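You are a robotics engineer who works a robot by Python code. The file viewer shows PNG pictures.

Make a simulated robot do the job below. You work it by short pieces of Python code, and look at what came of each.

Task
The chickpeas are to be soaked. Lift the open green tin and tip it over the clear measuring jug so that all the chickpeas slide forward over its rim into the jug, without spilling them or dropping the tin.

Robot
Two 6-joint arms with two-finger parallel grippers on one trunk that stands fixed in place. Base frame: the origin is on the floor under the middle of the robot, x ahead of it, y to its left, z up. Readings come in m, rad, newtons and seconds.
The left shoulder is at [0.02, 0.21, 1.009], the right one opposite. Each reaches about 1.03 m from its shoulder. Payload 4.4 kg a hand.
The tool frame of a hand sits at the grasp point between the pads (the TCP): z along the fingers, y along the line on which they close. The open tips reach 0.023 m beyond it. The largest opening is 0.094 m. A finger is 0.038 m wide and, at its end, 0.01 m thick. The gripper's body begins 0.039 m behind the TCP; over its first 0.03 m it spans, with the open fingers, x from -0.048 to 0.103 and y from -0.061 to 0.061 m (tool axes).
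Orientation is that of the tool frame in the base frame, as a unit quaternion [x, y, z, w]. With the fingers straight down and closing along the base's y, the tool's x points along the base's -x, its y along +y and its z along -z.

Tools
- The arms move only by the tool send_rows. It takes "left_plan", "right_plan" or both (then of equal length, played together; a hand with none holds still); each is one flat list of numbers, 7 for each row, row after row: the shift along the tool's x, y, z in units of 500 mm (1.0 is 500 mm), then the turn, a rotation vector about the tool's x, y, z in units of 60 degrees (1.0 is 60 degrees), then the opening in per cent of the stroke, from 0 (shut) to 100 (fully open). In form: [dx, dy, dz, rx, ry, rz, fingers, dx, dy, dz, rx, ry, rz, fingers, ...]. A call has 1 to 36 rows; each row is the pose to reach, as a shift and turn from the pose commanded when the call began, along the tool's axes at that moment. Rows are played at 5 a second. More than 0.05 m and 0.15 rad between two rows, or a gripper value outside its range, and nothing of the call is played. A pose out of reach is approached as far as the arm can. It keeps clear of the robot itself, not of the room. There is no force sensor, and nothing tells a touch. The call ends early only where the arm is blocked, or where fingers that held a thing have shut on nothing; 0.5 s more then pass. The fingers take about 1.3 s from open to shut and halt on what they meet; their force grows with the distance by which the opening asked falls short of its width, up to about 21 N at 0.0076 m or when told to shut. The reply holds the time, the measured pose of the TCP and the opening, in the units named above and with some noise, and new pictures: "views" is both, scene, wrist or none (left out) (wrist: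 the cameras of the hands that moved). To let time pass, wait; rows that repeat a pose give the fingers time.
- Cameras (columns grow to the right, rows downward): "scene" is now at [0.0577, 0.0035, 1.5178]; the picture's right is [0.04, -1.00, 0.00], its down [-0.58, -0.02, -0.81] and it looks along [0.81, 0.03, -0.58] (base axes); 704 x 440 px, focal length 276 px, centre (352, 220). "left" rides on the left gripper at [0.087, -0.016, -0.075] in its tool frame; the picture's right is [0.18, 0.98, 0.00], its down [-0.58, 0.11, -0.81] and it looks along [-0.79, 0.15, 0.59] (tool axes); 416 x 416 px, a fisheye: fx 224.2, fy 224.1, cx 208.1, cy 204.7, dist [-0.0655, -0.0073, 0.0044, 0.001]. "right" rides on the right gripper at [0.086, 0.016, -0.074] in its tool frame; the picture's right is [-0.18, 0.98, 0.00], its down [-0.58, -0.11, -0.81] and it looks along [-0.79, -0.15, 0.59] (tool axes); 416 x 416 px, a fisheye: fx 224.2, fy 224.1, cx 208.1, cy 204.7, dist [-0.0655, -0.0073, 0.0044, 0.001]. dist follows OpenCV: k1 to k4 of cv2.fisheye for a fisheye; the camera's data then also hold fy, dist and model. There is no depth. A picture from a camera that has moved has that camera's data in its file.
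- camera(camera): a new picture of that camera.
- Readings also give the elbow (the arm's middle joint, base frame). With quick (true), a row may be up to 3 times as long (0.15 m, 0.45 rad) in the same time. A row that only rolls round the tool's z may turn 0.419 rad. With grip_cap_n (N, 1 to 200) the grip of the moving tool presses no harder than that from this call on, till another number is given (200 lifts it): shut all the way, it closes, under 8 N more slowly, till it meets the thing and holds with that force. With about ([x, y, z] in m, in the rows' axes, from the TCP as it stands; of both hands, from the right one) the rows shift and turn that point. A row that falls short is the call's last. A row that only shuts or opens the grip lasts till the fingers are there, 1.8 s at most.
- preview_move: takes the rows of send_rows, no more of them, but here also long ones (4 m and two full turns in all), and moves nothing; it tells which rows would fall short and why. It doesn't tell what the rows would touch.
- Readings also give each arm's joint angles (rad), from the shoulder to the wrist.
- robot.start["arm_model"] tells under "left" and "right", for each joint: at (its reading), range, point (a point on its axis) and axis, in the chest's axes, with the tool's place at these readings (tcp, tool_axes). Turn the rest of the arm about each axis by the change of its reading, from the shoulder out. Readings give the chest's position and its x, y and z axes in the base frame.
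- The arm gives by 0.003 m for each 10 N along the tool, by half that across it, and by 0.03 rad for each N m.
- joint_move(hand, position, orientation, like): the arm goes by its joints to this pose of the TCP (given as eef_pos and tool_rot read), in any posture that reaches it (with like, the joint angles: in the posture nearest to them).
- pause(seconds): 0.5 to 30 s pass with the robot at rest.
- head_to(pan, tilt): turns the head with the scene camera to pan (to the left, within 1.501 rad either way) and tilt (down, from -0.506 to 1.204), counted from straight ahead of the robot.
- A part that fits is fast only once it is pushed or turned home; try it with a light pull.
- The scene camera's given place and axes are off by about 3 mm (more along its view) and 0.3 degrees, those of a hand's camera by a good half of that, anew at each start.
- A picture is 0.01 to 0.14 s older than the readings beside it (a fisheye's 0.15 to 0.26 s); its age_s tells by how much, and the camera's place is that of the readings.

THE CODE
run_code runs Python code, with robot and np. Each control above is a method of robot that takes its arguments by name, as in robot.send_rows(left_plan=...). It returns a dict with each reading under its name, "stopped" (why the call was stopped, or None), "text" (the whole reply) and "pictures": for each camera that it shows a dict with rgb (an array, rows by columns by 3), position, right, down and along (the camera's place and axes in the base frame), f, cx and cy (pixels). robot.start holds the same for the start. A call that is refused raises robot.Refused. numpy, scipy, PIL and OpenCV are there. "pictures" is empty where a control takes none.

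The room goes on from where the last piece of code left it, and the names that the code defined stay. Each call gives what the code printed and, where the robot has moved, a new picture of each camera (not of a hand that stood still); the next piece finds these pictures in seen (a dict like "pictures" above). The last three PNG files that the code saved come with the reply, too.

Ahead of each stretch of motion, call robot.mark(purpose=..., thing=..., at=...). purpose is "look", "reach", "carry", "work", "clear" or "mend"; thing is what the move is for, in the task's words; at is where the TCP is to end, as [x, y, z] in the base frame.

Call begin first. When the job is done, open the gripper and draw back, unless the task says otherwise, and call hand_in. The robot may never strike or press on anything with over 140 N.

Request:
begin()

```text
The code runs in /workdir/runs/start0.
clock: 0.0
left_eef_pos: [0.4793, 0.2286, 1.3616]
left_tool_rot: [0.0, 1.0, -0.001, 0.001]
left_grip_width: 0.094
left_joint angles: [-0.482, 0.148, 0.0, 1.464, -0.311, 1.689, 0.469]
left_elbow: [0.1166, 0.3189, 1.4537]
right_eef_pos: [0.4864, -0.2088, 1.4147]
right_tool_rot: [0.0, 1.0, 0.001, 0.0]
right_grip_width: 0.0941
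right_joint angles: [-0.538, 0.22, 0.0, 1.248, -0.311, 1.845, 0.478]
right_elbow: [0.1458, -0.2919, 1.4561]
chest position: [-0.0001, -0.0004, 1.0097]
chest axes: [[1.0, 0.0, 0.0], [0.0, 1.0, 0.0], [0.0, 0.0, 1.0]]
head pan, tilt: [0.04, 0.62]
at 0 s; pictures: scene, right, left
```

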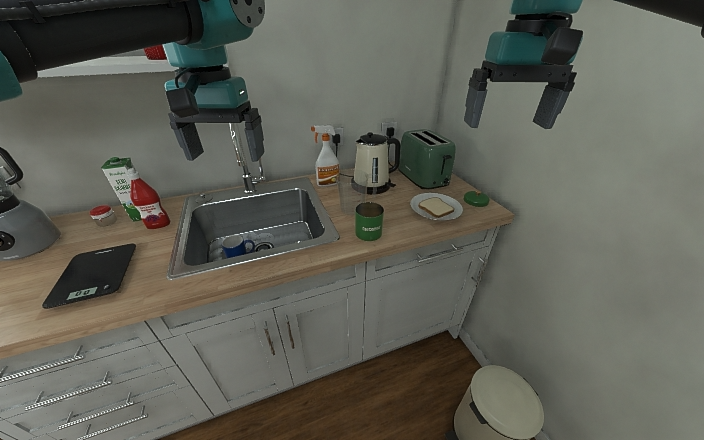

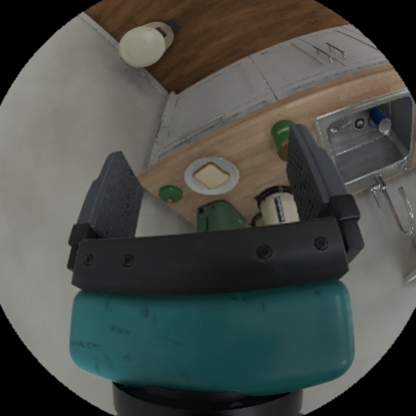

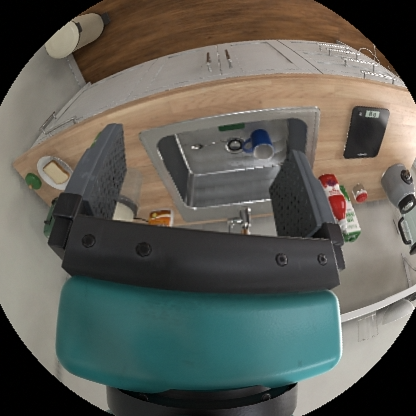

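```python
from PIL import Image
import json
s=robot.start
print(s.keys())
print(s['text'])
print(s['arm_model'])
P=s['pictures']
for k,v in P.items():
    print(k,{a:b for a,b in v.items() if a!='rgb'})
im=Image.fromarray(P['scene']['rgb'])
im.crop((300,110,480,260)).resize((1080,900),Image.LANCZOS).save('a.png')
Image.fromarray(P['right']['rgb']).crop((180,80,340,240)).resize((960,960),Image.LANCZOS).save('b.png')
Image.fromarray(P['left']['rgb']).crop((20,110,180,270)).resize((960,960),Image.LANCZOS).save('c.png')
```

```text
dict_keys(['stopped', 'text', 'clock', 'left_eef_pos', 'left_tool_rot', 'left_grip_width', 'left_joint angles', 'left_elbow', 'right_eef_pos', 'right_tool_rot', 'right_grip_width', 'right_joint angles', 'right_elbow', 'chest position', 'chest axes', 'head pan, tilt', 'pictures', 'arm_model'])
clock: 0.0
left_eef_pos: [0.4793, 0.2286, 1.3616]
left_tool_rot: [0.0, 1.0, -0.001, 0.001]
left_grip_width: 0.094
left_joint angles: [-0.482, 0.148, 0.0, 1.464, -0.311, 1.689, 0.469]
left_elbow: [0.1166, 0.3189, 1.4537]
right_eef_pos: [0.4864, -0.2088, 1.4147]
right_tool_rot: [0.0, 1.0, 0.001, 0.0]
right_grip_width: 0.0941
right_joint angles: [-0.538, 0.22, 0.0, 1.248, -0.311, 1.845, 0.478]
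right_elbow: [0.1458, -0.2919, 1.4561]
chest position: [-0.0001, -0.0004, 1.0097]
chest axes: [[1.0, 0.0, 0.0], [0.0, 1.0, 0.0], [0.0, 0.0, 1.0]]
head pan, tilt: [0.04, 0.62]
{'left': {'at': [-0.48171, 0.14818, 0.0, 1.46381, -0.31049, 1.68948, 0.46932], 'range': [[-2.25147, 2.25147], [-1.46608, 2.05949], [0.0, 0.0], [0.03491, 2.56563], [-2.86234, 2.86234], [-2.00713, 2.00713], [-3.00197, 3.00197]], 'point': [[0.02, 0.1484, -0.1677], [0.02, 0.2096, 0.0], [0.0384, 0.2482, 0.1336], [0.1171, 0.3184, 0.4462], [0.2236, 0.2785, 0.4992], [0.4785, 0.2284, 0.5294], [0.4786, 0.2284, 0.4594]], 'axis': [[0.0, 0.3429, 0.9394], [0.4633, 0.8325, -0.3039], [0.0, 0.0, 0.0], [0.4633, 0.8325, -0.3039], [-0.8855, 0.449, -0.1201], [0.4523, 0.8919, -0.0006], [-0.0013, 0.0013, 1.0]], 'slides': [False, False, False, False, False, False, False], 'tcp': [0.4788, 0.2282, 0.3524], 'tool_axes': [[-1.0, 0.0, -0.0013], [0.0, 1.0, -0.0013], [0.0013, -0.0013, -1.0]]}, 'right': {'at': [-0.53739, 0.21939, 0.0, 1.24843, -0.31119, 1.84534, 0.47787], 'range': [[-2.25147, 2.25147], [-1.46608, 2.05949], [0.0, 0.0], [0.03491, 2.56563], [-2.86234, 2.86234], [-2.00713, 2.00713], [-3.00197, 3.00197]], 'point': [[0.02, -0.1484, -0.1677], [0.02, -0.2096, 0.0], [0.0462, -0.2419, 0.134], [0.1418, -0.2949, 0.4452], [0.2395, -0.2584, 0.5149], [0.4872, -0.2095, 0.5832], [0.4872, -0.2095, 0.5132]], 'axis': [[0.0, 0.3429, -0.9394], [-0.5118, 0.807, 0.2946], [0.0, 0.0, 0.0], [-0.5118, 0.807, 0.2946], [0.8546, 0.443, 0.2712], [-0.4602, 0.8878, -0.0001], [0.0, -0.0001, -1.0]], 'slides': [False, False, False, False, False, False, False], 'tcp': [0.4872, -0.2095, 0.4062], 'tool_axes': [[-1.0, -0.0003, 0.0], [-0.0003, 1.0, -0.0001], [0.0, -0.0001, -1.0]]}}
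scene {'position': array([0.0577, 0.0035, 1.5178]), 'right': array([ 0.0393, -0.9992,  0.    ]), 'down': array([-0.5805, -0.0229, -0.8139]), 'along': array([ 0.8133,  0.032 , -0.5809]), 'f': 275.8, 'cx': 352.0, 'cy': 220.0, 'age_s': 0.091}
right {'position': array([ 0.3983, -0.1938,  1.4894]), 'right': array([ 1.831e-01,  9.831e-01, -2.000e-04]), 'down': array([ 0.5821, -0.1082,  0.8058]), 'along': array([ 0.7922, -0.1477, -0.5921]), 'f': 224.2, 'cx': 208.1, 'cy': 204.7, 'fy': 224.1, 'dist': array([-0.0655, -0.0073,  0.0044,  0.001 ]), 'model': 'fisheye', 'age_s': 0.234}
left {'position': array([0.3891, 0.211 , 1.4358]), 'right': array([-0.1838,  0.983 , -0.0013]), 'down': array([0.5798, 0.1095, 0.8074]), 'along': array([ 0.7938,  0.1476, -0.59  ]), 'f': 224.2, 'cx': 208.1, 'cy': 204.7, 'fy': 224.1, 'dist': array([-0.0655, -0.0073,  0.0044,  0.001 ]), 'model': 'fisheye', 'age_s': 0.219}
at 0 s; pictures: a.png, b.png, c.png
```

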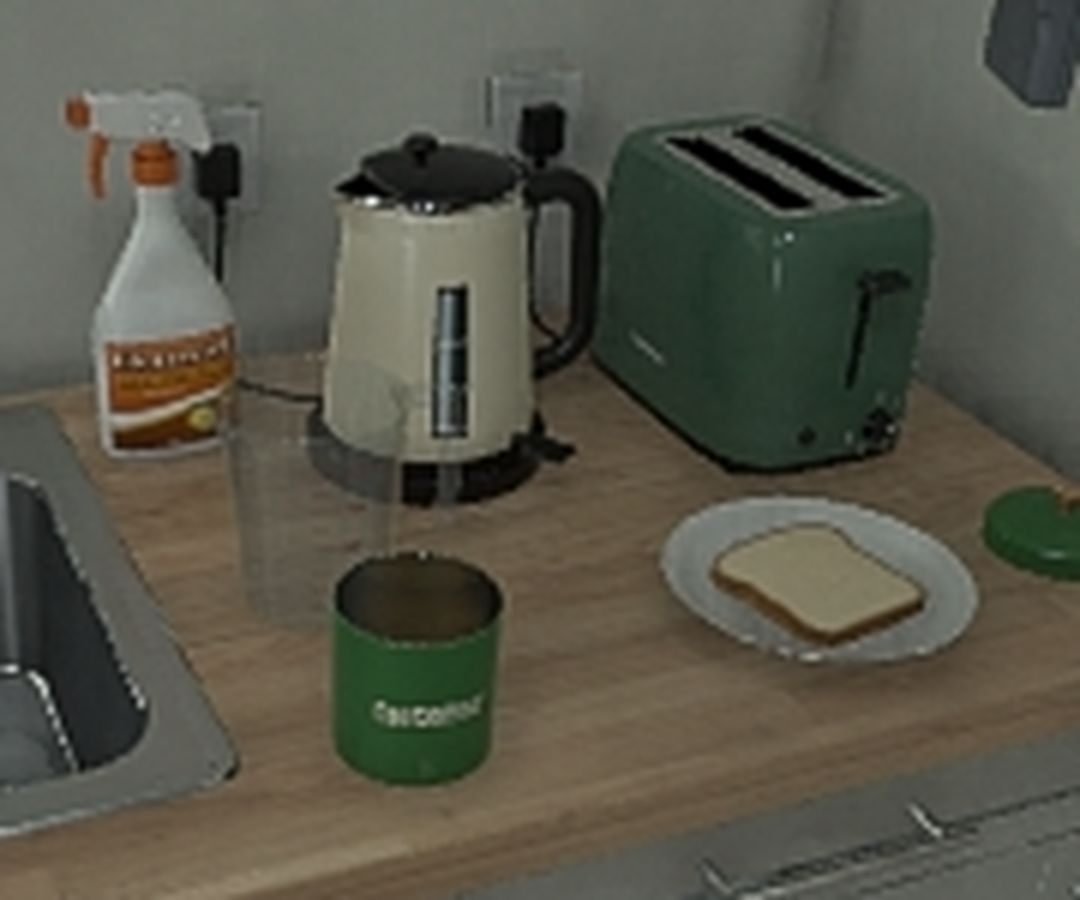

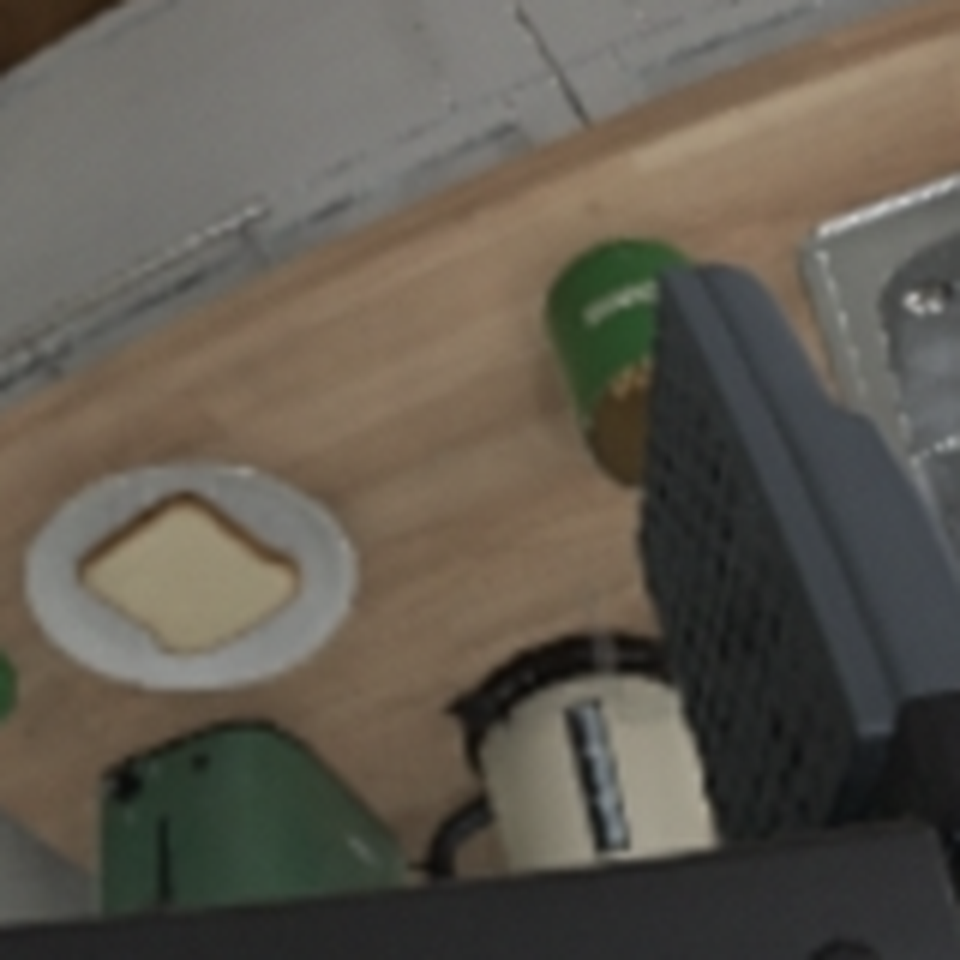

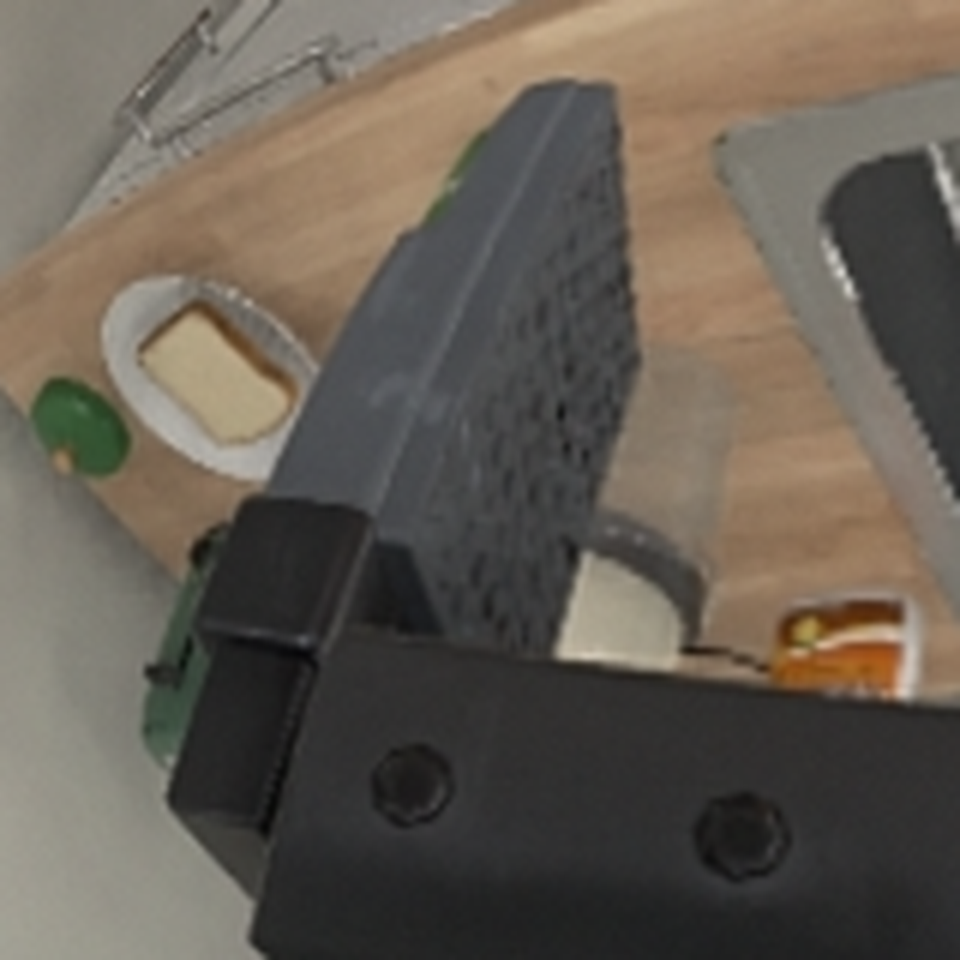

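```python
import cv2
from scipy.spatial.transform import Rotation as Rot
def ray(c,u,v):
    if c.get('model')=='fisheye':
        K=np.array([[c['f'],0,c['cx']],[0,c['fy'],c['cy']],[0,0,1.]])
        xd=(u-c['cx'])/c['f']; yd=(v-c['cy'])/c['fy']; td=np.hypot(xd,yd); k=c['dist']; t=td
        for i in range(30):
            t=t-(t*(1+k[0]*t**2+k[1]*t**4+k[2]*t**6+k[3]*t**8)-td)/(1+3*k[0]*t**2+5*k[1]*t**4+7*k[2]*t**6+9*k[3]*t**8)
        d=np.array([np.sin(t)*xd/max(td,1e-9),np.sin(t)*yd/max(td,1e-9),np.cos(t)])
    else:
        d=np.array([(u-c['cx'])/c['f'],(v-c['cy'])/c['f'],1.])
    w=d[0]*np.array(c['right'])+d[1]*np.array(c['down'])+d[2]*np.array(c['along'])
    return np.array(c['position']),w/np.linalg.norm(w)
def proj(c,p):
    p=np.atleast_2d(p)-np.array(c['position'])
    x=p@np.array(c['right']);y=p@np.array(c['down']);z=p@np.array(c['along'])
    if c.get('model')=='fisheye':
        r=np.hypot(x,y);t=np.arctan2(r,z);k=c['dist']
        td=t*(1+k[0]*t**2+k[1]*t**4+k[2]*t**6+k[3]*t**8)
        return np.stack([c['cx']+c['f']*td*x/r,c['cy']+c['fy']*td*y/r],1)
    return np.stack([c['cx']+c['f']*x/z,c['cy']+c['f']*y/z],1)
def tri(rs):
    A=np.zeros((3,3));b=np.zeros(3)
    for o,d in rs:
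        M=np.eye(3)-np.outer(d,d);A+=M;b+=M@o
    p=np.linalg.solve(A,b)
    return p,[np.linalg.norm(np.cross(p-o,d)) for o,d in rs]
def onz(c,u,v,z):
    o,d=ray(c,u,v);return o+d*(z-o[2])/d[2]
def avg(name,n=8):
    L=[robot.camera(camera=name)['pictures'][name] for i in range(n)]
    c=dict(L[-1]);c['rgbf']=np.mean([l['rgb'].astype(float) for l in L],0);c['rgb']=c['rgbf'].round().astype(np.uint8)
    return c
S0=avg('scene');R0=avg('right');L0=avg('left')
def cs(u,v): return (300+u/6-.5,110+v/6-.5)
def cr(u,v): return (180+u/6-.5,80+v/6-.5)
def cl(u,v): return (20+u/6-.5,110+v/6-.5)
# toast corners, plate centre, sink corner
print(tri([ray(S0,*cs(820,578)),ray(R0,*cr(190,575)),ray(L0,*cl(218,375))]))
print(tri([ray(S0,*cs(828,634)),ray(R0,*cr(185,500)),ray(L0,*cl(192,308))]))
print(tri([ray(S0,*cs(238,772)),ray(R0,*cr(808,232)),ray(L0,*cl(714,138))]))
def crop(c,box,sc,name,gain=1.,lo=0):
    a=np.clip((c.get('rgbf',c['rgb']).astype(float)-lo)*gain,0,255).astype(np.uint8)
    im=Image.fromarray(a).crop(box);im=im.resize((im.width*sc,im.height*sc),Image.BICUBIC);im.save(name);return im
crop(S0,(325,160,405,250),12,'a.png',1.7,10)
crop(R0,(250,105,330,215),10,'b.png',1.6,10)
crop(L0,(80,120,160,230),10,'c.png',1.4,10)
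```

```text
(array([ 0.97766203, -0.28872393,  0.92880711]), [np.float64(0.007750156528510078), np.float64(0.0026852057232794584), np.float64(0.006307406830724538)])
(array([ 0.90732087, -0.27940983,  0.93582158]), [np.float64(0.004860823299527094), np.float64(0.0017094860259588146), np.float64(0.004616307981910698)])
(array([0.77258698, 0.07645111, 0.92420951]), [np.float64(0.0055667360802485214), np.float64(0.004748286653133633), np.float64(0.003555843526827819)])
at 0 s; pictures: a.png, b.png, c.png
```

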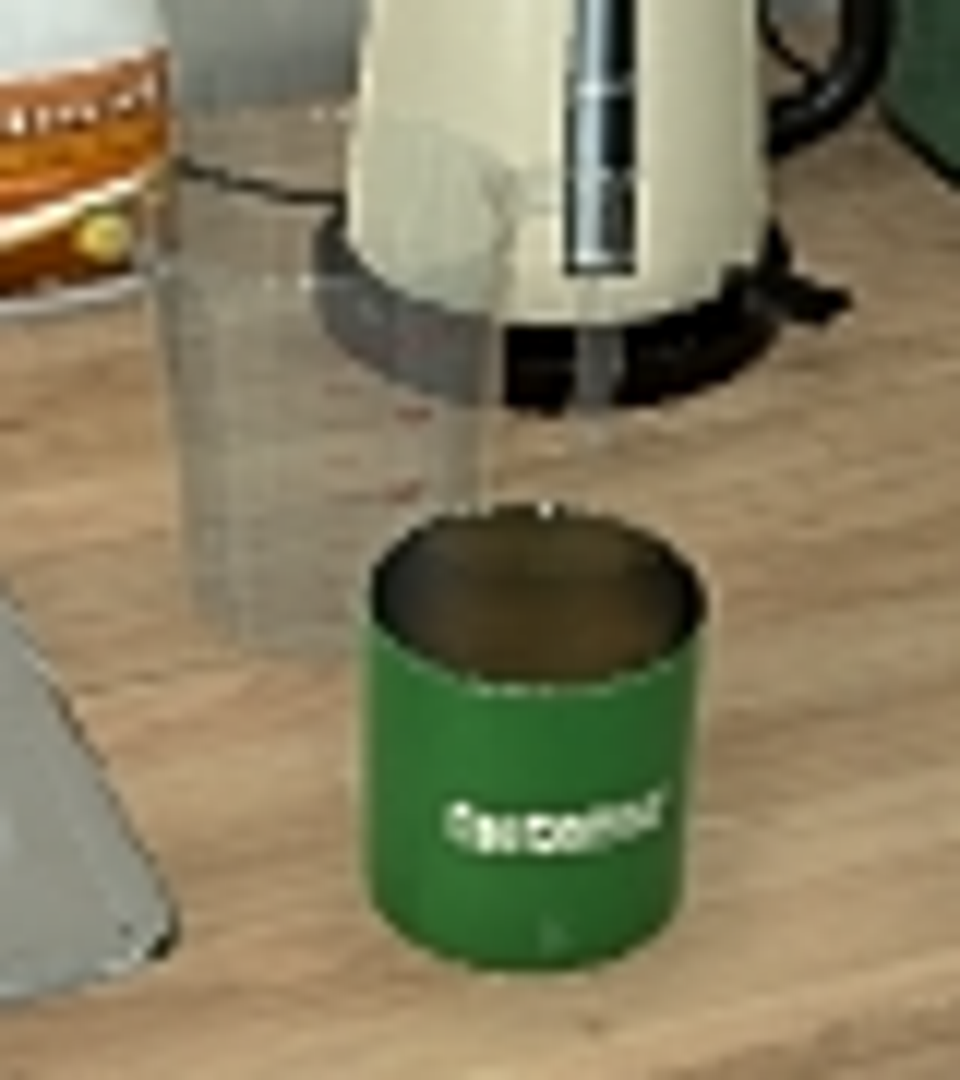

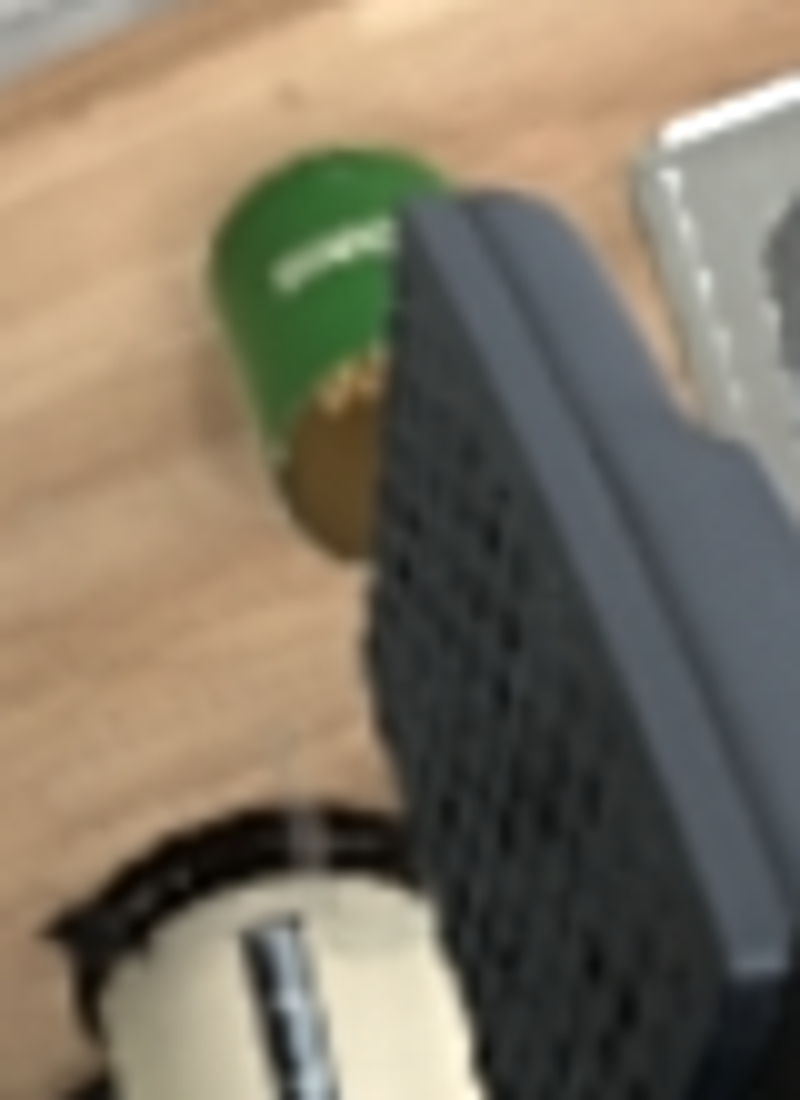

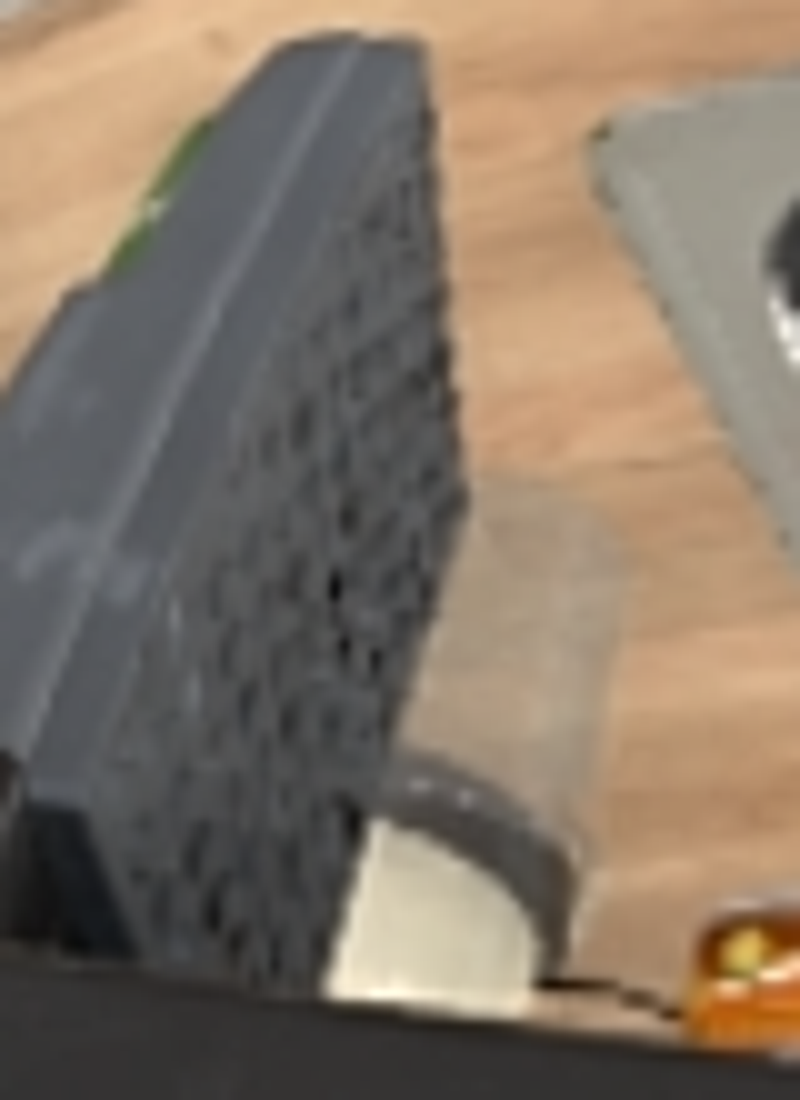

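```python
def cs(u,v): return (325+u/12-.5,160+v/12-.5)
def cr(u,v): return (250+u/10-.5,105+v/10-.5)
def cl(u,v): return (80+u/10-.5,120+v/10-.5)
for off in [0,.5]:
  f=lambda p:(p[0]+off,p[1]+off)
  print('knot',tri([ray(S0,*f(cs(590,1022))),ray(R0,*f(cr(290,95))),ray(L0,*f(cl(217,42)))]))
  print(tri([ray(R0,*f(cr(290,95))),ray(L0,*f(cl(217,42)))]))
  print(tri([ray(S0,*f(cs(165,945))),ray(L0,*f(cl(600,130)))]))
for z in [.90,.91,.92]:
    print(z,'tin front bottom',onz(S0,*cs(525,972),z),'L,R',onz(S0,*cs(366,865),z),onz(S0,*cs(686,875),z))
    print('jug front bottom',onz(S0,*cs(335,660),z),onz(S0,*cs(188,575),z))
for z in [1.0,1.01,1.02,1.03]:
    print(z,[onz(S0,*cs(*p),z).round(4) for p in [(535,690),(540,508),(364,597),(711,600)]])
for z in [1.04,1.05,1.06,1.07]:
    print(z,[onz(S0,*cs(*p),z).round(4) for p in [(320,283),(320,112),(140,195),(515,200)]])
```

```text
knot (array([ 0.75434383, -0.04240797,  0.91633727]), [np.float64(0.004628865511767618), np.float64(0.0032318106775723688), np.float64(0.003021275074743683)])
(array([ 0.75656483, -0.04373863,  0.90910239]), [np.float64(0.00037298938650971703), np.float64(0.0003729893865094079)])
(array([0.77314089, 0.080585  , 0.92642567]), [np.float64(0.003908700914014845), np.float64(0.00390870091401485)])
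knot (array([ 0.75706091, -0.04218834,  0.91380251]), [np.float64(0.0029893207068172286), np.float64(0.0012751206108348393), np.float64(0.0025519101932827593)])
(array([ 0.75840032, -0.04217067,  0.9092141 ]), [np.float64(0.0004271478794319516), np.float64(0.00042714787943175296)])
(array([0.78169399, 0.0798209 , 0.9172647 ]), [np.float64(0.003900112193689334), np.float64(0.003900112193689433)])
0.9 tin front bottom [ 0.80174886 -0.02402327  0.9       ] L,R [0.8505338  0.02375857 0.9       ] [ 0.84942326 -0.07304272  0.9       ]
jug front bottom [0.96025544 0.037359   0.9       ] [1.00990674 0.08975198 0.9       ]
0.91 tin front bottom [ 0.78970533 -0.02357777  0.91      ] L,R [0.83770062 0.02343066 0.91      ] [ 0.83660806 -0.07180377  0.91      ]
jug front bottom [0.94564625 0.03681094 0.91      ] [0.99449387 0.08835586 0.91      ]
0.92 tin front bottom [ 0.77766181 -0.02313226  0.92      ] L,R [0.82486744 0.02310274 0.92      ] [ 0.82379285 -0.07056481  0.92      ]
jug front bottom [0.93103707 0.03626288 0.92      ] [0.97908101 0.08695975 0.92      ]
1.0 [array([ 0.8018, -0.0233,  1.    ]), array([ 0.8964, -0.0259,  1.    ]), array([0.8462, 0.0248, 1.    ]), array([ 0.8486, -0.0739,  1.    ])]
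1.01 [array([ 0.7874, -0.0228,  1.01  ]), array([ 0.8802, -0.0253,  1.01  ]), array([0.831 , 0.0244, 1.01  ]), array([ 0.8333, -0.0724,  1.01  ])]
1.02 [array([ 0.7731, -0.0223,  1.02  ]), array([ 0.864 , -0.0247,  1.02  ]), array([0.8158, 0.024 , 1.02  ]), array([ 0.818 , -0.0709,  1.02  ])]
1.03 [array([ 0.7587, -0.0218,  1.03  ]), array([ 0.8478, -0.0242,  1.03  ]), array([0.8006, 0.0236, 1.03  ]), array([ 0.8028, -0.0694,  1.03  ])]
1.04 [array([0.9596, 0.0421, 1.04  ]), array([1.0812, 0.0471, 1.04  ]), array([1.0171, 0.1022, 1.04  ]), array([ 1.0182, -0.0179,  1.04  ])]
1.05 [array([0.9407, 0.0412, 1.05  ]), array([1.0598, 0.0462, 1.05  ]), array([0.997 , 0.1001, 1.05  ]), array([ 0.9981, -0.0174,  1.05  ])]
1.06 [array([0.9219, 0.0404, 1.06  ]), array([1.0383, 0.0453, 1.06  ]), array([0.9769, 0.0981, 1.06  ]), array([ 0.978, -0.017,  1.06 ])]
1.07 [array([0.903 , 0.0396, 1.07  ]), array([1.0169, 0.0444, 1.07  ]), array([0.9568, 0.096 , 1.07  ]), array([ 0.9579, -0.0165,  1.07  ])]
at 0 s; pictures: none, as the robot has not moved
```

```python
a=S0['rgbf']
np.set_printoptions(linewidth=200,suppress=True,precision=4)
for v in [216,219,222,225,228,231]:
    print(v,a[v,352:360,0].round(),a[v,379:388,0].round())
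    r=a[v,:,0]
    bgL=r[351:353].mean();fgL=r[358:360].mean();bgR=r[386:388].mean();fgR=r[379:381].min()
    eL=352.5+np.sum((r[353:358]-fgL)/(bgL-fgL)); eR=385.5-np.sum((r[381:386]-fgR)/(bgR-fgR))
    print('   ',eL,eR,eR-eL)
print(S0['position'],S0['along'],S0['f'])
crop(S0,(150,90,560,330),3,'a.png',1.4,0)
```

```text
216 [ 97. 102.  99.  75.  49.  40.  38.  38.] [ 40.  37.  39.  48.  86. 102. 104. 102. 102.]
    355.4461457233368 382.52718446601943 27.08103874268261
219 [107. 108. 104.  76.  48.  41.  38.  37.] [35. 36. 40. 55. 98. 96. 94. 90. 93.]
    355.30258302583024 381.80276243093925 26.50017940510901
222 [112. 110. 109.  78.  48.  42.  39.  39.] [36. 37. 42. 64. 86. 89. 92. 95. 95.]
    355.11900684931504 382.21458773784354 27.095580888528502
225 [108. 103. 108.  76.  48.  42.  40.  40.] [39. 51. 44. 73. 96. 96. 97. 96. 96.]
    355.01644444444446 381.79967426710095 26.783229822656494
228 [103. 101.  98.  75.  49.  41.  39.  39.] [ 86.  39.  49.  89. 105. 107. 109. 105. 101.]
    355.16963402571713 381.3932038834951 26.22356985777799
231 [105. 104. 100.  73.  47.  41.  39.  38.] [ 37.  42.  54.  96. 102. 102. 104. 104. 107.]
    355.1260786193672 381.5274725274725 26.40139390810532
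[0.0577 0.0035 1.5178] [ 0.8133  0.032  -0.5809] 275.8
at 0 s; pictures: a.png
```

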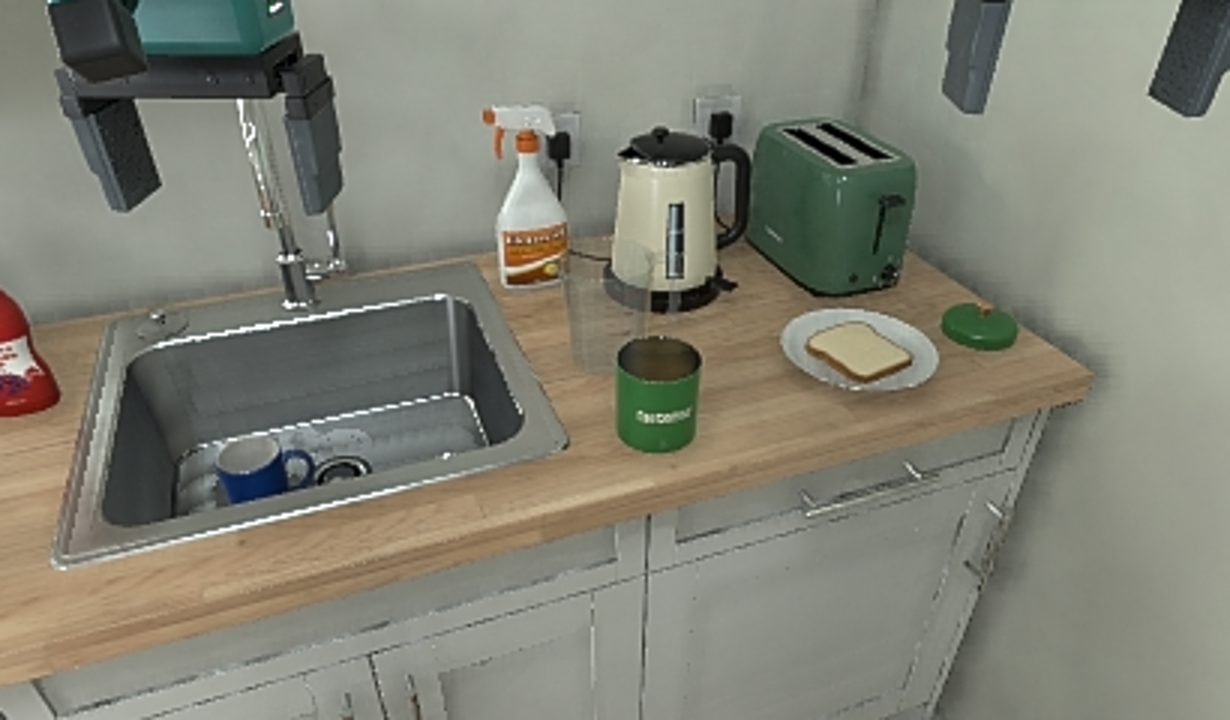

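```python
def c3(u,v): return (150+u/3,90+v/3)
Z=0.911
print('kettle base front',onz(S0,*c3(665,309),Z),'L',onz(S0,*c3(604,280),Z),'R',onz(S0,*c3(722,283),Z))
print('spray front L,R',onz(S0,*c3(502,288),Z),onz(S0,*c3(567,282),Z))
print('counter edge',onz(S0,*c3(650,490),Z),onz(S0,*c3(300,575),Z),onz(S0,*c3(1090,372),Z))
print('plate L',onz(S0,*c3(780,340),Z+.015),'tap',onz(S0,*c3(300,305),Z))
def onx(c,u,v,x):
    o,d=ray(c,u,v);return o+d*(x-o[0])/d[0]
for x in [1.14,1.16,1.18]: print('kettle knob',onx(S0,*c3(660,128),x),'spout',onx(S0,*c3(617,155),x),'rim',onx(S0,*c3(712,150),x))
AM=s['arm_model'];CH=np.array(s['chest position'])
def fk(h,q,full=False):
    m=AM[h];R=np.eye(3);t=np.zeros(3);pts=[];axs=[]
    for i in range(7):
        p=np.array(m['point'][i]);a=np.array(m['axis'][i])
        pts.append(R@p+t+CH);axs.append(R@a)
        if i==2: continue
        a=a/np.linalg.norm(a)
        Ri=Rot.from_rotvec(a*(q[i]-m['at'][i])).as_matrix()
        t=t+R@(p-Ri@p);R=R@Ri
    P_=R@np.array(m['tcp'])+t+CH;Rt=R@np.array(m['tool_axes']).T
    return (P_,Rt,np.array(pts),np.array(axs)) if full else (P_,Rt)
def ik(h,p,R,q0,n=60):
    q=np.array(q0,float);rg=np.array(AM[h]['range'])
    for it in range(n):
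        P_,Rt,pts,axs=fk(h,q,True)
        e=np.r_[p-P_,0.2*Rot.from_matrix(R@Rt.T).as_rotvec()]
        if np.linalg.norm(e)<2e-5:break
        J=np.r_[np.cross(axs,P_-pts).T,0.2*axs.T]
        dq=J.T@np.linalg.solve(J@J.T+1e-5*np.eye(6),e)
        dq*=min(1,0.3/np.abs(dq).max())
        q=np.clip(q+dq,rg[:,0],rg[:,1])
    return q,np.linalg.norm(e)
for q4 in [0.035,0.1,0.2,.3,.4,.5,.6,.8]:
    q=np.array(AM['left']['at']);q[3]=q4
    pts=fk('left',q,True)[2];print(q4,np.linalg.norm(pts[5]-pts[1]))
crop(S0,(140,0,300,180),6,'a.png',1.8,0)
crop(S0,(440,0,600,150),6,'b.png',1.8,0)
```

```text
kettle base front [ 1.1145 -0.0413  0.911 ] L [1.2007 0.0516 0.911 ] R [ 1.1981 -0.1306  0.911 ]
spray front L,R [1.1688 0.2061 0.911 ] [1.1919 0.1084 0.911 ]
counter edge [ 0.7234 -0.0179  0.911 ] [0.5898 0.3188 0.911 ] [ 0.9723 -0.5912  0.911 ]
plate L [ 1.0111 -0.1932  0.926 ] tap [1.1051 0.4963 0.911 ]
kettle knob [ 1.14   -0.0246  1.1679] spout [1.14   0.0314 1.131 ] rim [ 1.14   -0.0945  1.1396]
kettle knob [ 1.16   -0.0251  1.1615] spout [1.16   0.0319 1.1239] rim [ 1.16   -0.0963  1.1326]
kettle knob [ 1.18   -0.0256  1.155 ] spout [1.18   0.0324 1.1167] rim [ 1.18   -0.0981  1.1256]
0.035 0.8427195972541622
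0.1 0.8452489554784849
0.2 0.847429087960271
0.3 0.8475303939412226
0.4 0.8455526060935167
0.5 0.8415009446624321
0.6 0.8353861119257694
0.8 0.8170370816049988
at 0 s; pictures: a.png, b.png
```

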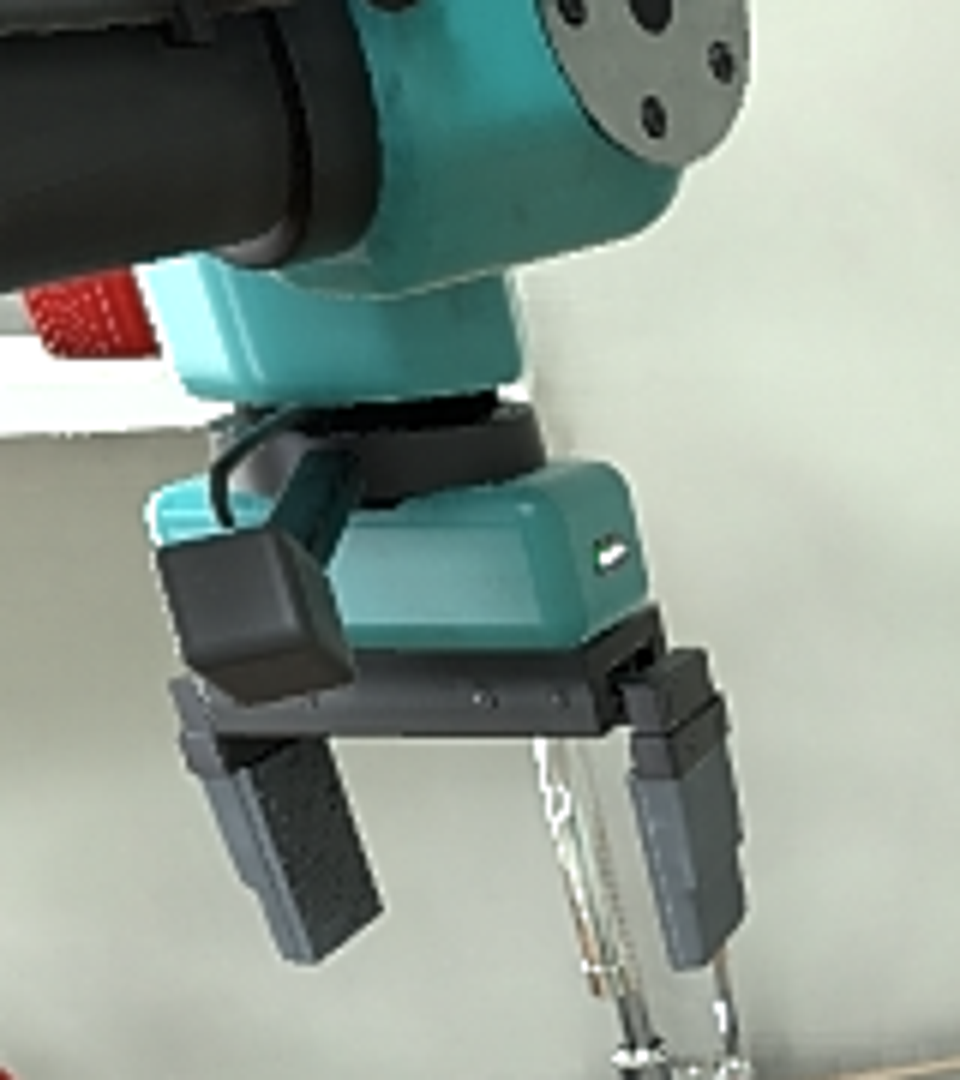

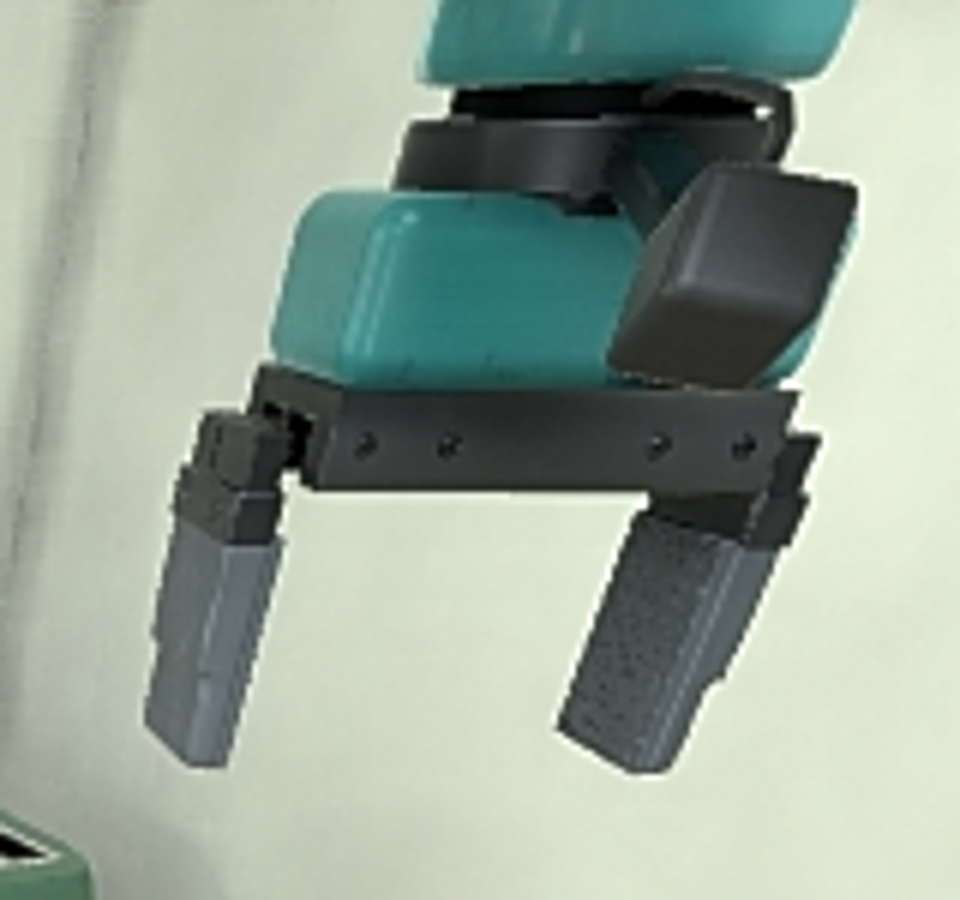

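```python
TIN=np.array([0.835,-0.024,0.911]);TR=0.0475;TH=0.098
JUG=np.array([0.988,0.041,1.056]);JR=0.058
ez=np.array([0,0,1.]);D=np.deg2rad
def hv(a): return np.array([np.cos(a),np.sin(a),0.])
def toolR(head,pitch,camtop=True):
    z=hv(head)*np.cos(pitch)-ez*np.sin(pitch)
    x=hv(head)*np.sin(pitch)+ez*np.cos(pitch)
    if not camtop:x=-x
    return np.stack([x,np.cross(z,x),z],1)
SH={'left':np.array([.02,.2092,1.0097]),'right':np.array([.02,-.21,1.0097])}
def wd(h,p,R): return np.linalg.norm(p-0.177*R[:,2]-SH[h])
def pourpose(gp,gR,phi,psi,th,lipw):
    # gp,gR: tool in tin frame (upright, world-aligned); phi lip azimuth in that frame
    Rt=Rot.from_rotvec(np.cross(ez,hv(psi))*th).as_matrix()@Rot.from_rotvec(ez*(psi-phi)).as_matrix()
    lip=hv(phi)*TR+ez*TH
    o=lipw-Rt@lip
    return o+Rt@gp,Rt@gR,o,Rt
def allik(h,p,R):
    out=[]
    for q5 in [-2.5,-1.2,0,1.2,2.5]:
        for q6 in [-1,1]:
            for q7 in [-2.5,0,2.5]:
                q,e=ik(h,p,R,[-.5,.7,0,1.2,q5,q6,q7],80)
                if e<2e-4 and not any(np.abs(q-o).max()<.05 for o in out):out.append(q)
    return out
for h,hd,hd2 in [('left',-16,-10),('right',13,14)]:
  for pitch in [10]:
    gR=toolR(D(hd),D(pitch));gp=ez*.055-hv(D(hd))*.02
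    print(h,'grasp',[q.round(2) for q in allik(h,TIN+gp,gR)])
    for sg in [1,-1]:
        for th in [0,50,90,125]:
            psi=D(hd2+sg*90)
            lip=JUG-hv(psi)*(.02 if th else .09)+ez*.035
            p,R,_,_=pourpose(gp,gR,D(hd+sg*90),psi,D(th),lip)
            print('  ',sg,th,p.round(3),round(wd(h,p,R),3),[q.round(2).tolist() for q in allik(h,p,R)])
```

```text
left grasp [array([-0.36,  1.  ,  0.  ,  1.54,  0.23, -0.72,  2.66])]
   1 0 [ 0.944 -0.091  1.048] 0.803 [[-0.38, 1.25, 0.0, 0.62, 1.32, -0.27, 1.54], [-0.27, 1.22, 0.0, 0.94, -2.71, 0.4, -0.72]]
   1 50 [ 0.954 -0.038  1.1  ] 0.798 [[-0.34, 1.15, 0.0, 0.71, 0.81, -0.12, 2.89], [-0.2, 1.15, 0.0, 0.8, 2.8, 0.17, 0.86]]
   1 90 [ 0.957 -0.018  1.138] 0.799 [[-0.34, 1.11, 0.0, 0.85, 0.05, -0.28, -1.95], [-0.19, 1.12, 0.0, 0.7, 2.35, 0.19, 2.01]]
   1 125 [0.963 0.017 1.155] 0.798 [[-0.31, 1.09, 0.0, 0.89, -0.06, -0.4, -1.24], [-0.15, 1.11, 0.0, 0.74, 2.51, 0.32, 2.45]]
   -1 0 [0.992 0.18  1.048] 0.803 [[-0.12, 1.12, 0.0, 0.81, 0.09, -0.14, 2.7], [-0.07, 1.14, 0.0, 0.64, 1.02, 0.03, 1.77]]
   -1 50 [0.983 0.127 1.1  ] 0.798 [[-0.17, 1.1, 0.0, 0.67, 1.14, -0.19, 0.8]]
   -1 90 [0.979 0.107 1.138] 0.799 [[-0.24, 1.1, 0.0, 0.7, 0.84, -0.32, 0.41]]
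   -1 125 [0.973 0.072 1.155] 0.798 [[-0.29, 1.1, 0.0, 0.75, 0.56, -0.43, 0.07]]
right grasp [array([-0.31,  0.97,  0.  ,  1.58,  0.23, -0.75,  2.66])]
   1 0 [ 1.002 -0.097  1.048] 0.819 []
   1 50 [ 0.989 -0.045  1.1  ] 0.815 [[-0.21, 1.2, 0.0, 0.51, 1.62, -0.15, 0.31]]
   1 90 [ 0.984 -0.025  1.138] 0.816 [[-0.17, 1.16, 0.0, 0.8, -2.85, 0.38, -2.19], [-0.29, 1.19, 0.0, 0.52, 1.12, -0.25, 0.12]]
   1 125 [0.975 0.009 1.155] 0.816 [[-0.36, 1.2, 0.0, 0.57, 0.72, -0.35, -0.09]]
   -1 0 [0.935 0.17  1.048] 0.822 [[-0.42, 1.36, 0.0, 0.44, 1.7, -0.24, 1.15], [-0.35, 1.31, 0.0, 0.81, -2.6, 0.35, -0.82]]
   -1 50 [0.948 0.117 1.1  ] 0.816 []
   -1 90 [0.953 0.097 1.138] 0.817 [[-0.42, 1.21, 0.0, 0.69, 0.11, -0.19, -2.0], [-0.33, 1.22, 0.0, 0.49, 1.57, 0.06, 2.81]]
   -1 125 [0.962 0.063 1.155] 0.816 [[-0.38, 1.19, 0.0, 0.74, -0.05, -0.32, -1.25], [-0.24, 1.2, 0.0, 0.56, 2.33, 0.22, 2.64]]
at 0 s; pictures: none, as the robot has not moved
```

```python
R1=toolR(D(-16),D(12));p1=TIN-hv(D(-16))*.15;p1[2]=1.09
sol=allik('left',p1,R1);print(p1,sol)
q0=np.array(s['left_joint angles'])
for t in np.linspace(0,1,7):
    p,R=fk('left',q0+(sol[0]-q0)*t);print(p.round(3),R[:,2].round(2),R[:,0].round(2))
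```

```text
[0.6908 0.0173 1.09  ] [array([-0.457 ,  0.623 ,  0.    ,  1.9053,  0.403 , -0.6963,  2.5523])]
[0.479 0.228 1.362] [ 0. -0. -1.] [-1.  0. -0.]
[0.542 0.151 1.303] [ 0.16 -0.22 -0.96] [-0.94 -0.33 -0.08]
[0.592 0.082 1.252] [ 0.32 -0.42 -0.85] [-0.76 -0.65  0.03]
[0.633 0.03  1.208] [ 0.48 -0.54 -0.7 ] [-0.48 -0.82  0.31]
[0.665 0.002 1.168] [ 0.65 -0.56 -0.52] [-0.15 -0.76  0.63]
[ 0.686 -0.001  1.129] [ 0.81 -0.46 -0.36] [ 0.11 -0.47  0.87]
[0.691 0.017 1.09 ] [ 0.94 -0.27 -0.21] [ 0.2  -0.06  0.98]
at 0 s; pictures: none, as the robot has not moved
```

```python
robot.mark(purpose="reach",thing="open green tin",at=p1.tolist())
r=robot.joint_move(hand='left',position=p1.tolist(),orientation=Rot.from_matrix(R1).as_quat().tolist(),like=sol[0].tolist())
print(r['text'])
L1=avg('left');S1=avg('scene')
crop(L1,(60,20,360,260),4,'a.png',1.3,0)
```

```text
clock: 4.4
left_eef_pos: [0.6925, 0.0178, 1.0909]
left_tool_rot: [0.77, -0.107, 0.623, 0.088]
left_grip_width: 0.094
left_joint angles: [-0.457, 0.623, 0.0, 1.904, 0.405, -0.695, 2.553]
left_elbow: [0.2974, 0.2042, 1.3873]
right_eef_pos: [0.4865, -0.2089, 1.4146]
right_tool_rot: [0.0, 1.0, 0.001, 0.0]
right_grip_width: 0.0941
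right_joint angles: [-0.538, 0.22, 0.0, 1.248, -0.311, 1.845, 0.478]
right_elbow: [0.1458, -0.2919, 1.4561]
chest position: [-0.0, -0.0004, 1.0097]
chest axes: [[1.0, 0.0, -0.0001], [0.0, 1.0, 0.0], [0.0001, 0.0, 1.0]]
head pan, tilt: [0.04, 0.62]
at 4 s; pictures: scene, left, a.png
```

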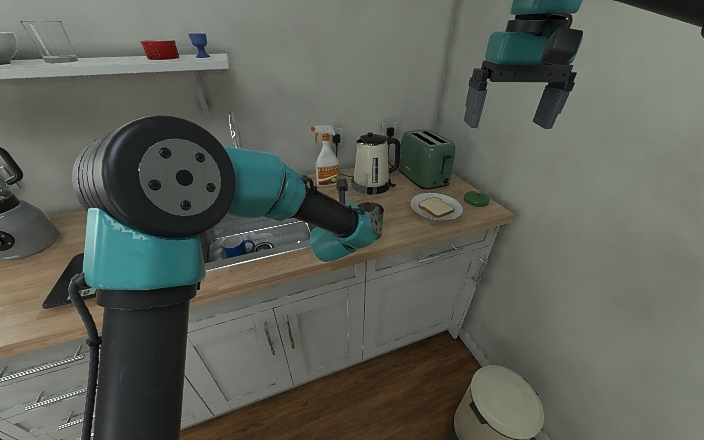

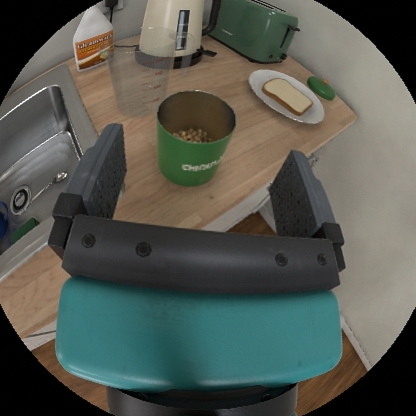

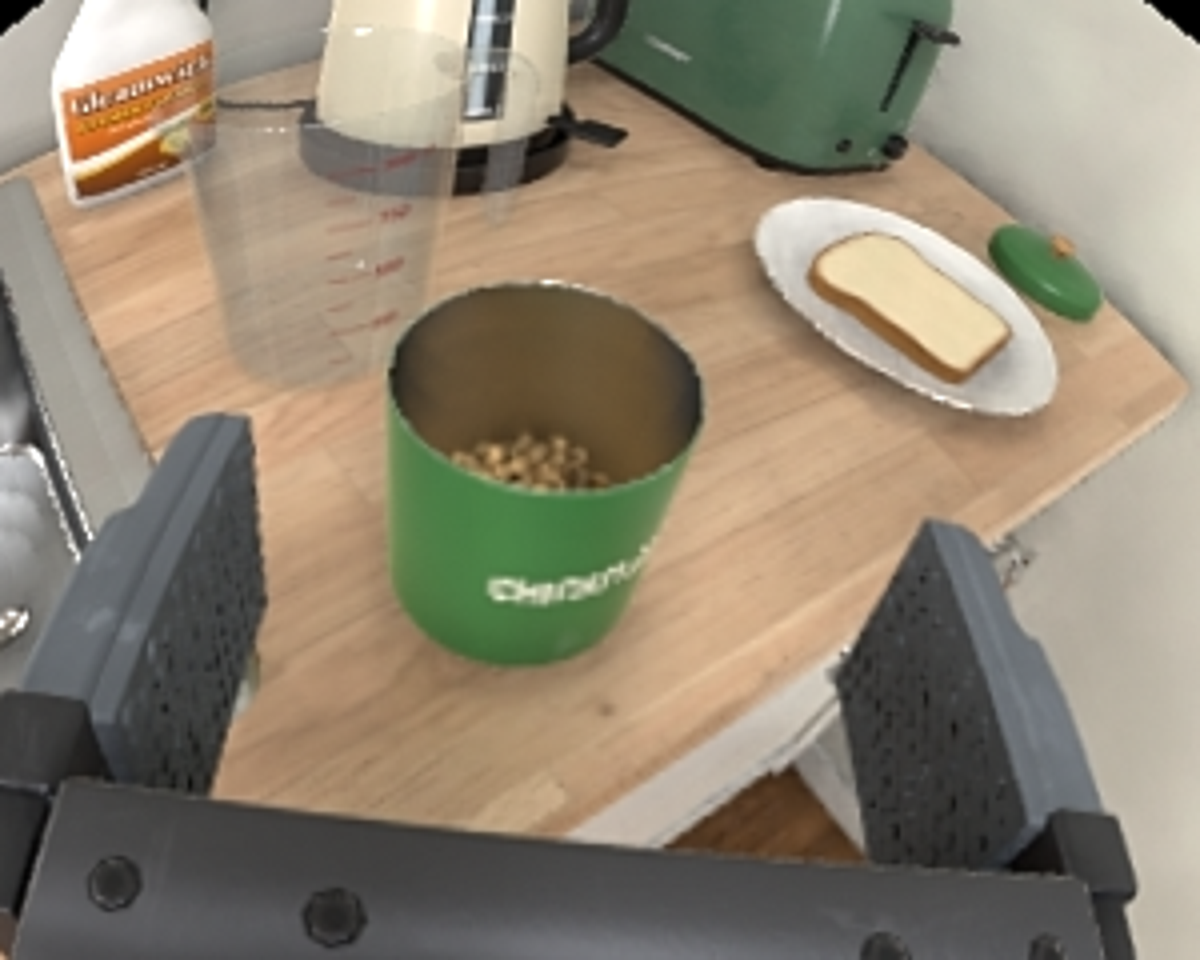

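```python
def c4(u,v): return (60+u/4,20+v/4)
for off in [-.5,0]:
    f=lambda p:(p[0]+off+.5,p[1]+off+.5)
    g=lambda p:(p[0]+off,p[1]+off)
    print('knot',tri([ray(S0,*f(cs(590,1022))),ray(R0,*f(cr(290,95))),ray(L0,*f(cl(217,42))),ray(L1,*g(c4(604,710)))]))
    print('knot',tri([ray(R0,*f(cr(290,95))),ray(L0,*f(cl(217,42))),ray(L1,*g(c4(604,710)))]))
    print('knot',tri([ray(L0,*f(cl(217,42))),ray(L1,*g(c4(604,710)))]))
print({a:b for a,b in L1.items() if 'rgb' not in a})
crop(L1,(145,82,250,195),10,'a.png',1.3,0)
crop(L1,(95,15,205,125),10,'b.png',1.9,50)
```

```text
knot (array([ 0.7586, -0.0416,  0.9122]), [np.float64(0.00477869240363197), np.float64(0.0038125642990754598), np.float64(0.004107569237564139), np.float64(0.004192394066657776)])
knot (array([ 0.761 , -0.0429,  0.905 ]), [np.float64(0.0013404801407205455), np.float64(0.003479257059608989), np.float64(0.004013412586789513)])
knot (array([ 0.7651, -0.0455,  0.899 ]), [np.float64(0.0036053588858347553), np.float64(0.003605358885834666)])
knot (array([ 0.7596, -0.0416,  0.9112]), [np.float64(0.0035374108856249566), np.float64(0.0017938507968522212), np.float64(0.0025467096702675956), np.float64(0.0026819359644408443)])
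knot (array([ 0.7609, -0.0417,  0.907 ]), [np.float64(0.0005528664161669247), np.float64(0.0020129793546959825), np.float64(0.002154750350743639)])
knot (array([ 0.7637, -0.0437,  0.9023]), [np.float64(0.0019739880583424813), np.float64(0.0019739880583424362)])
{'position': array([0.6404, 0.0476, 1.1893]), 'right': array([-0.2333, -0.9551,  0.1825]), 'down': array([-0.9048,  0.1444, -0.4006]), 'along': array([ 0.3563, -0.2586, -0.8978]), 'f': 224.2, 'cx': 208.1, 'cy': 204.7, 'fy': 224.1, 'dist': array([-0.0655, -0.0073,  0.0044,  0.001 ]), 'model': 'fisheye', 'age_s': 0.223}
at 4 s; pictures: a.png, b.png
```

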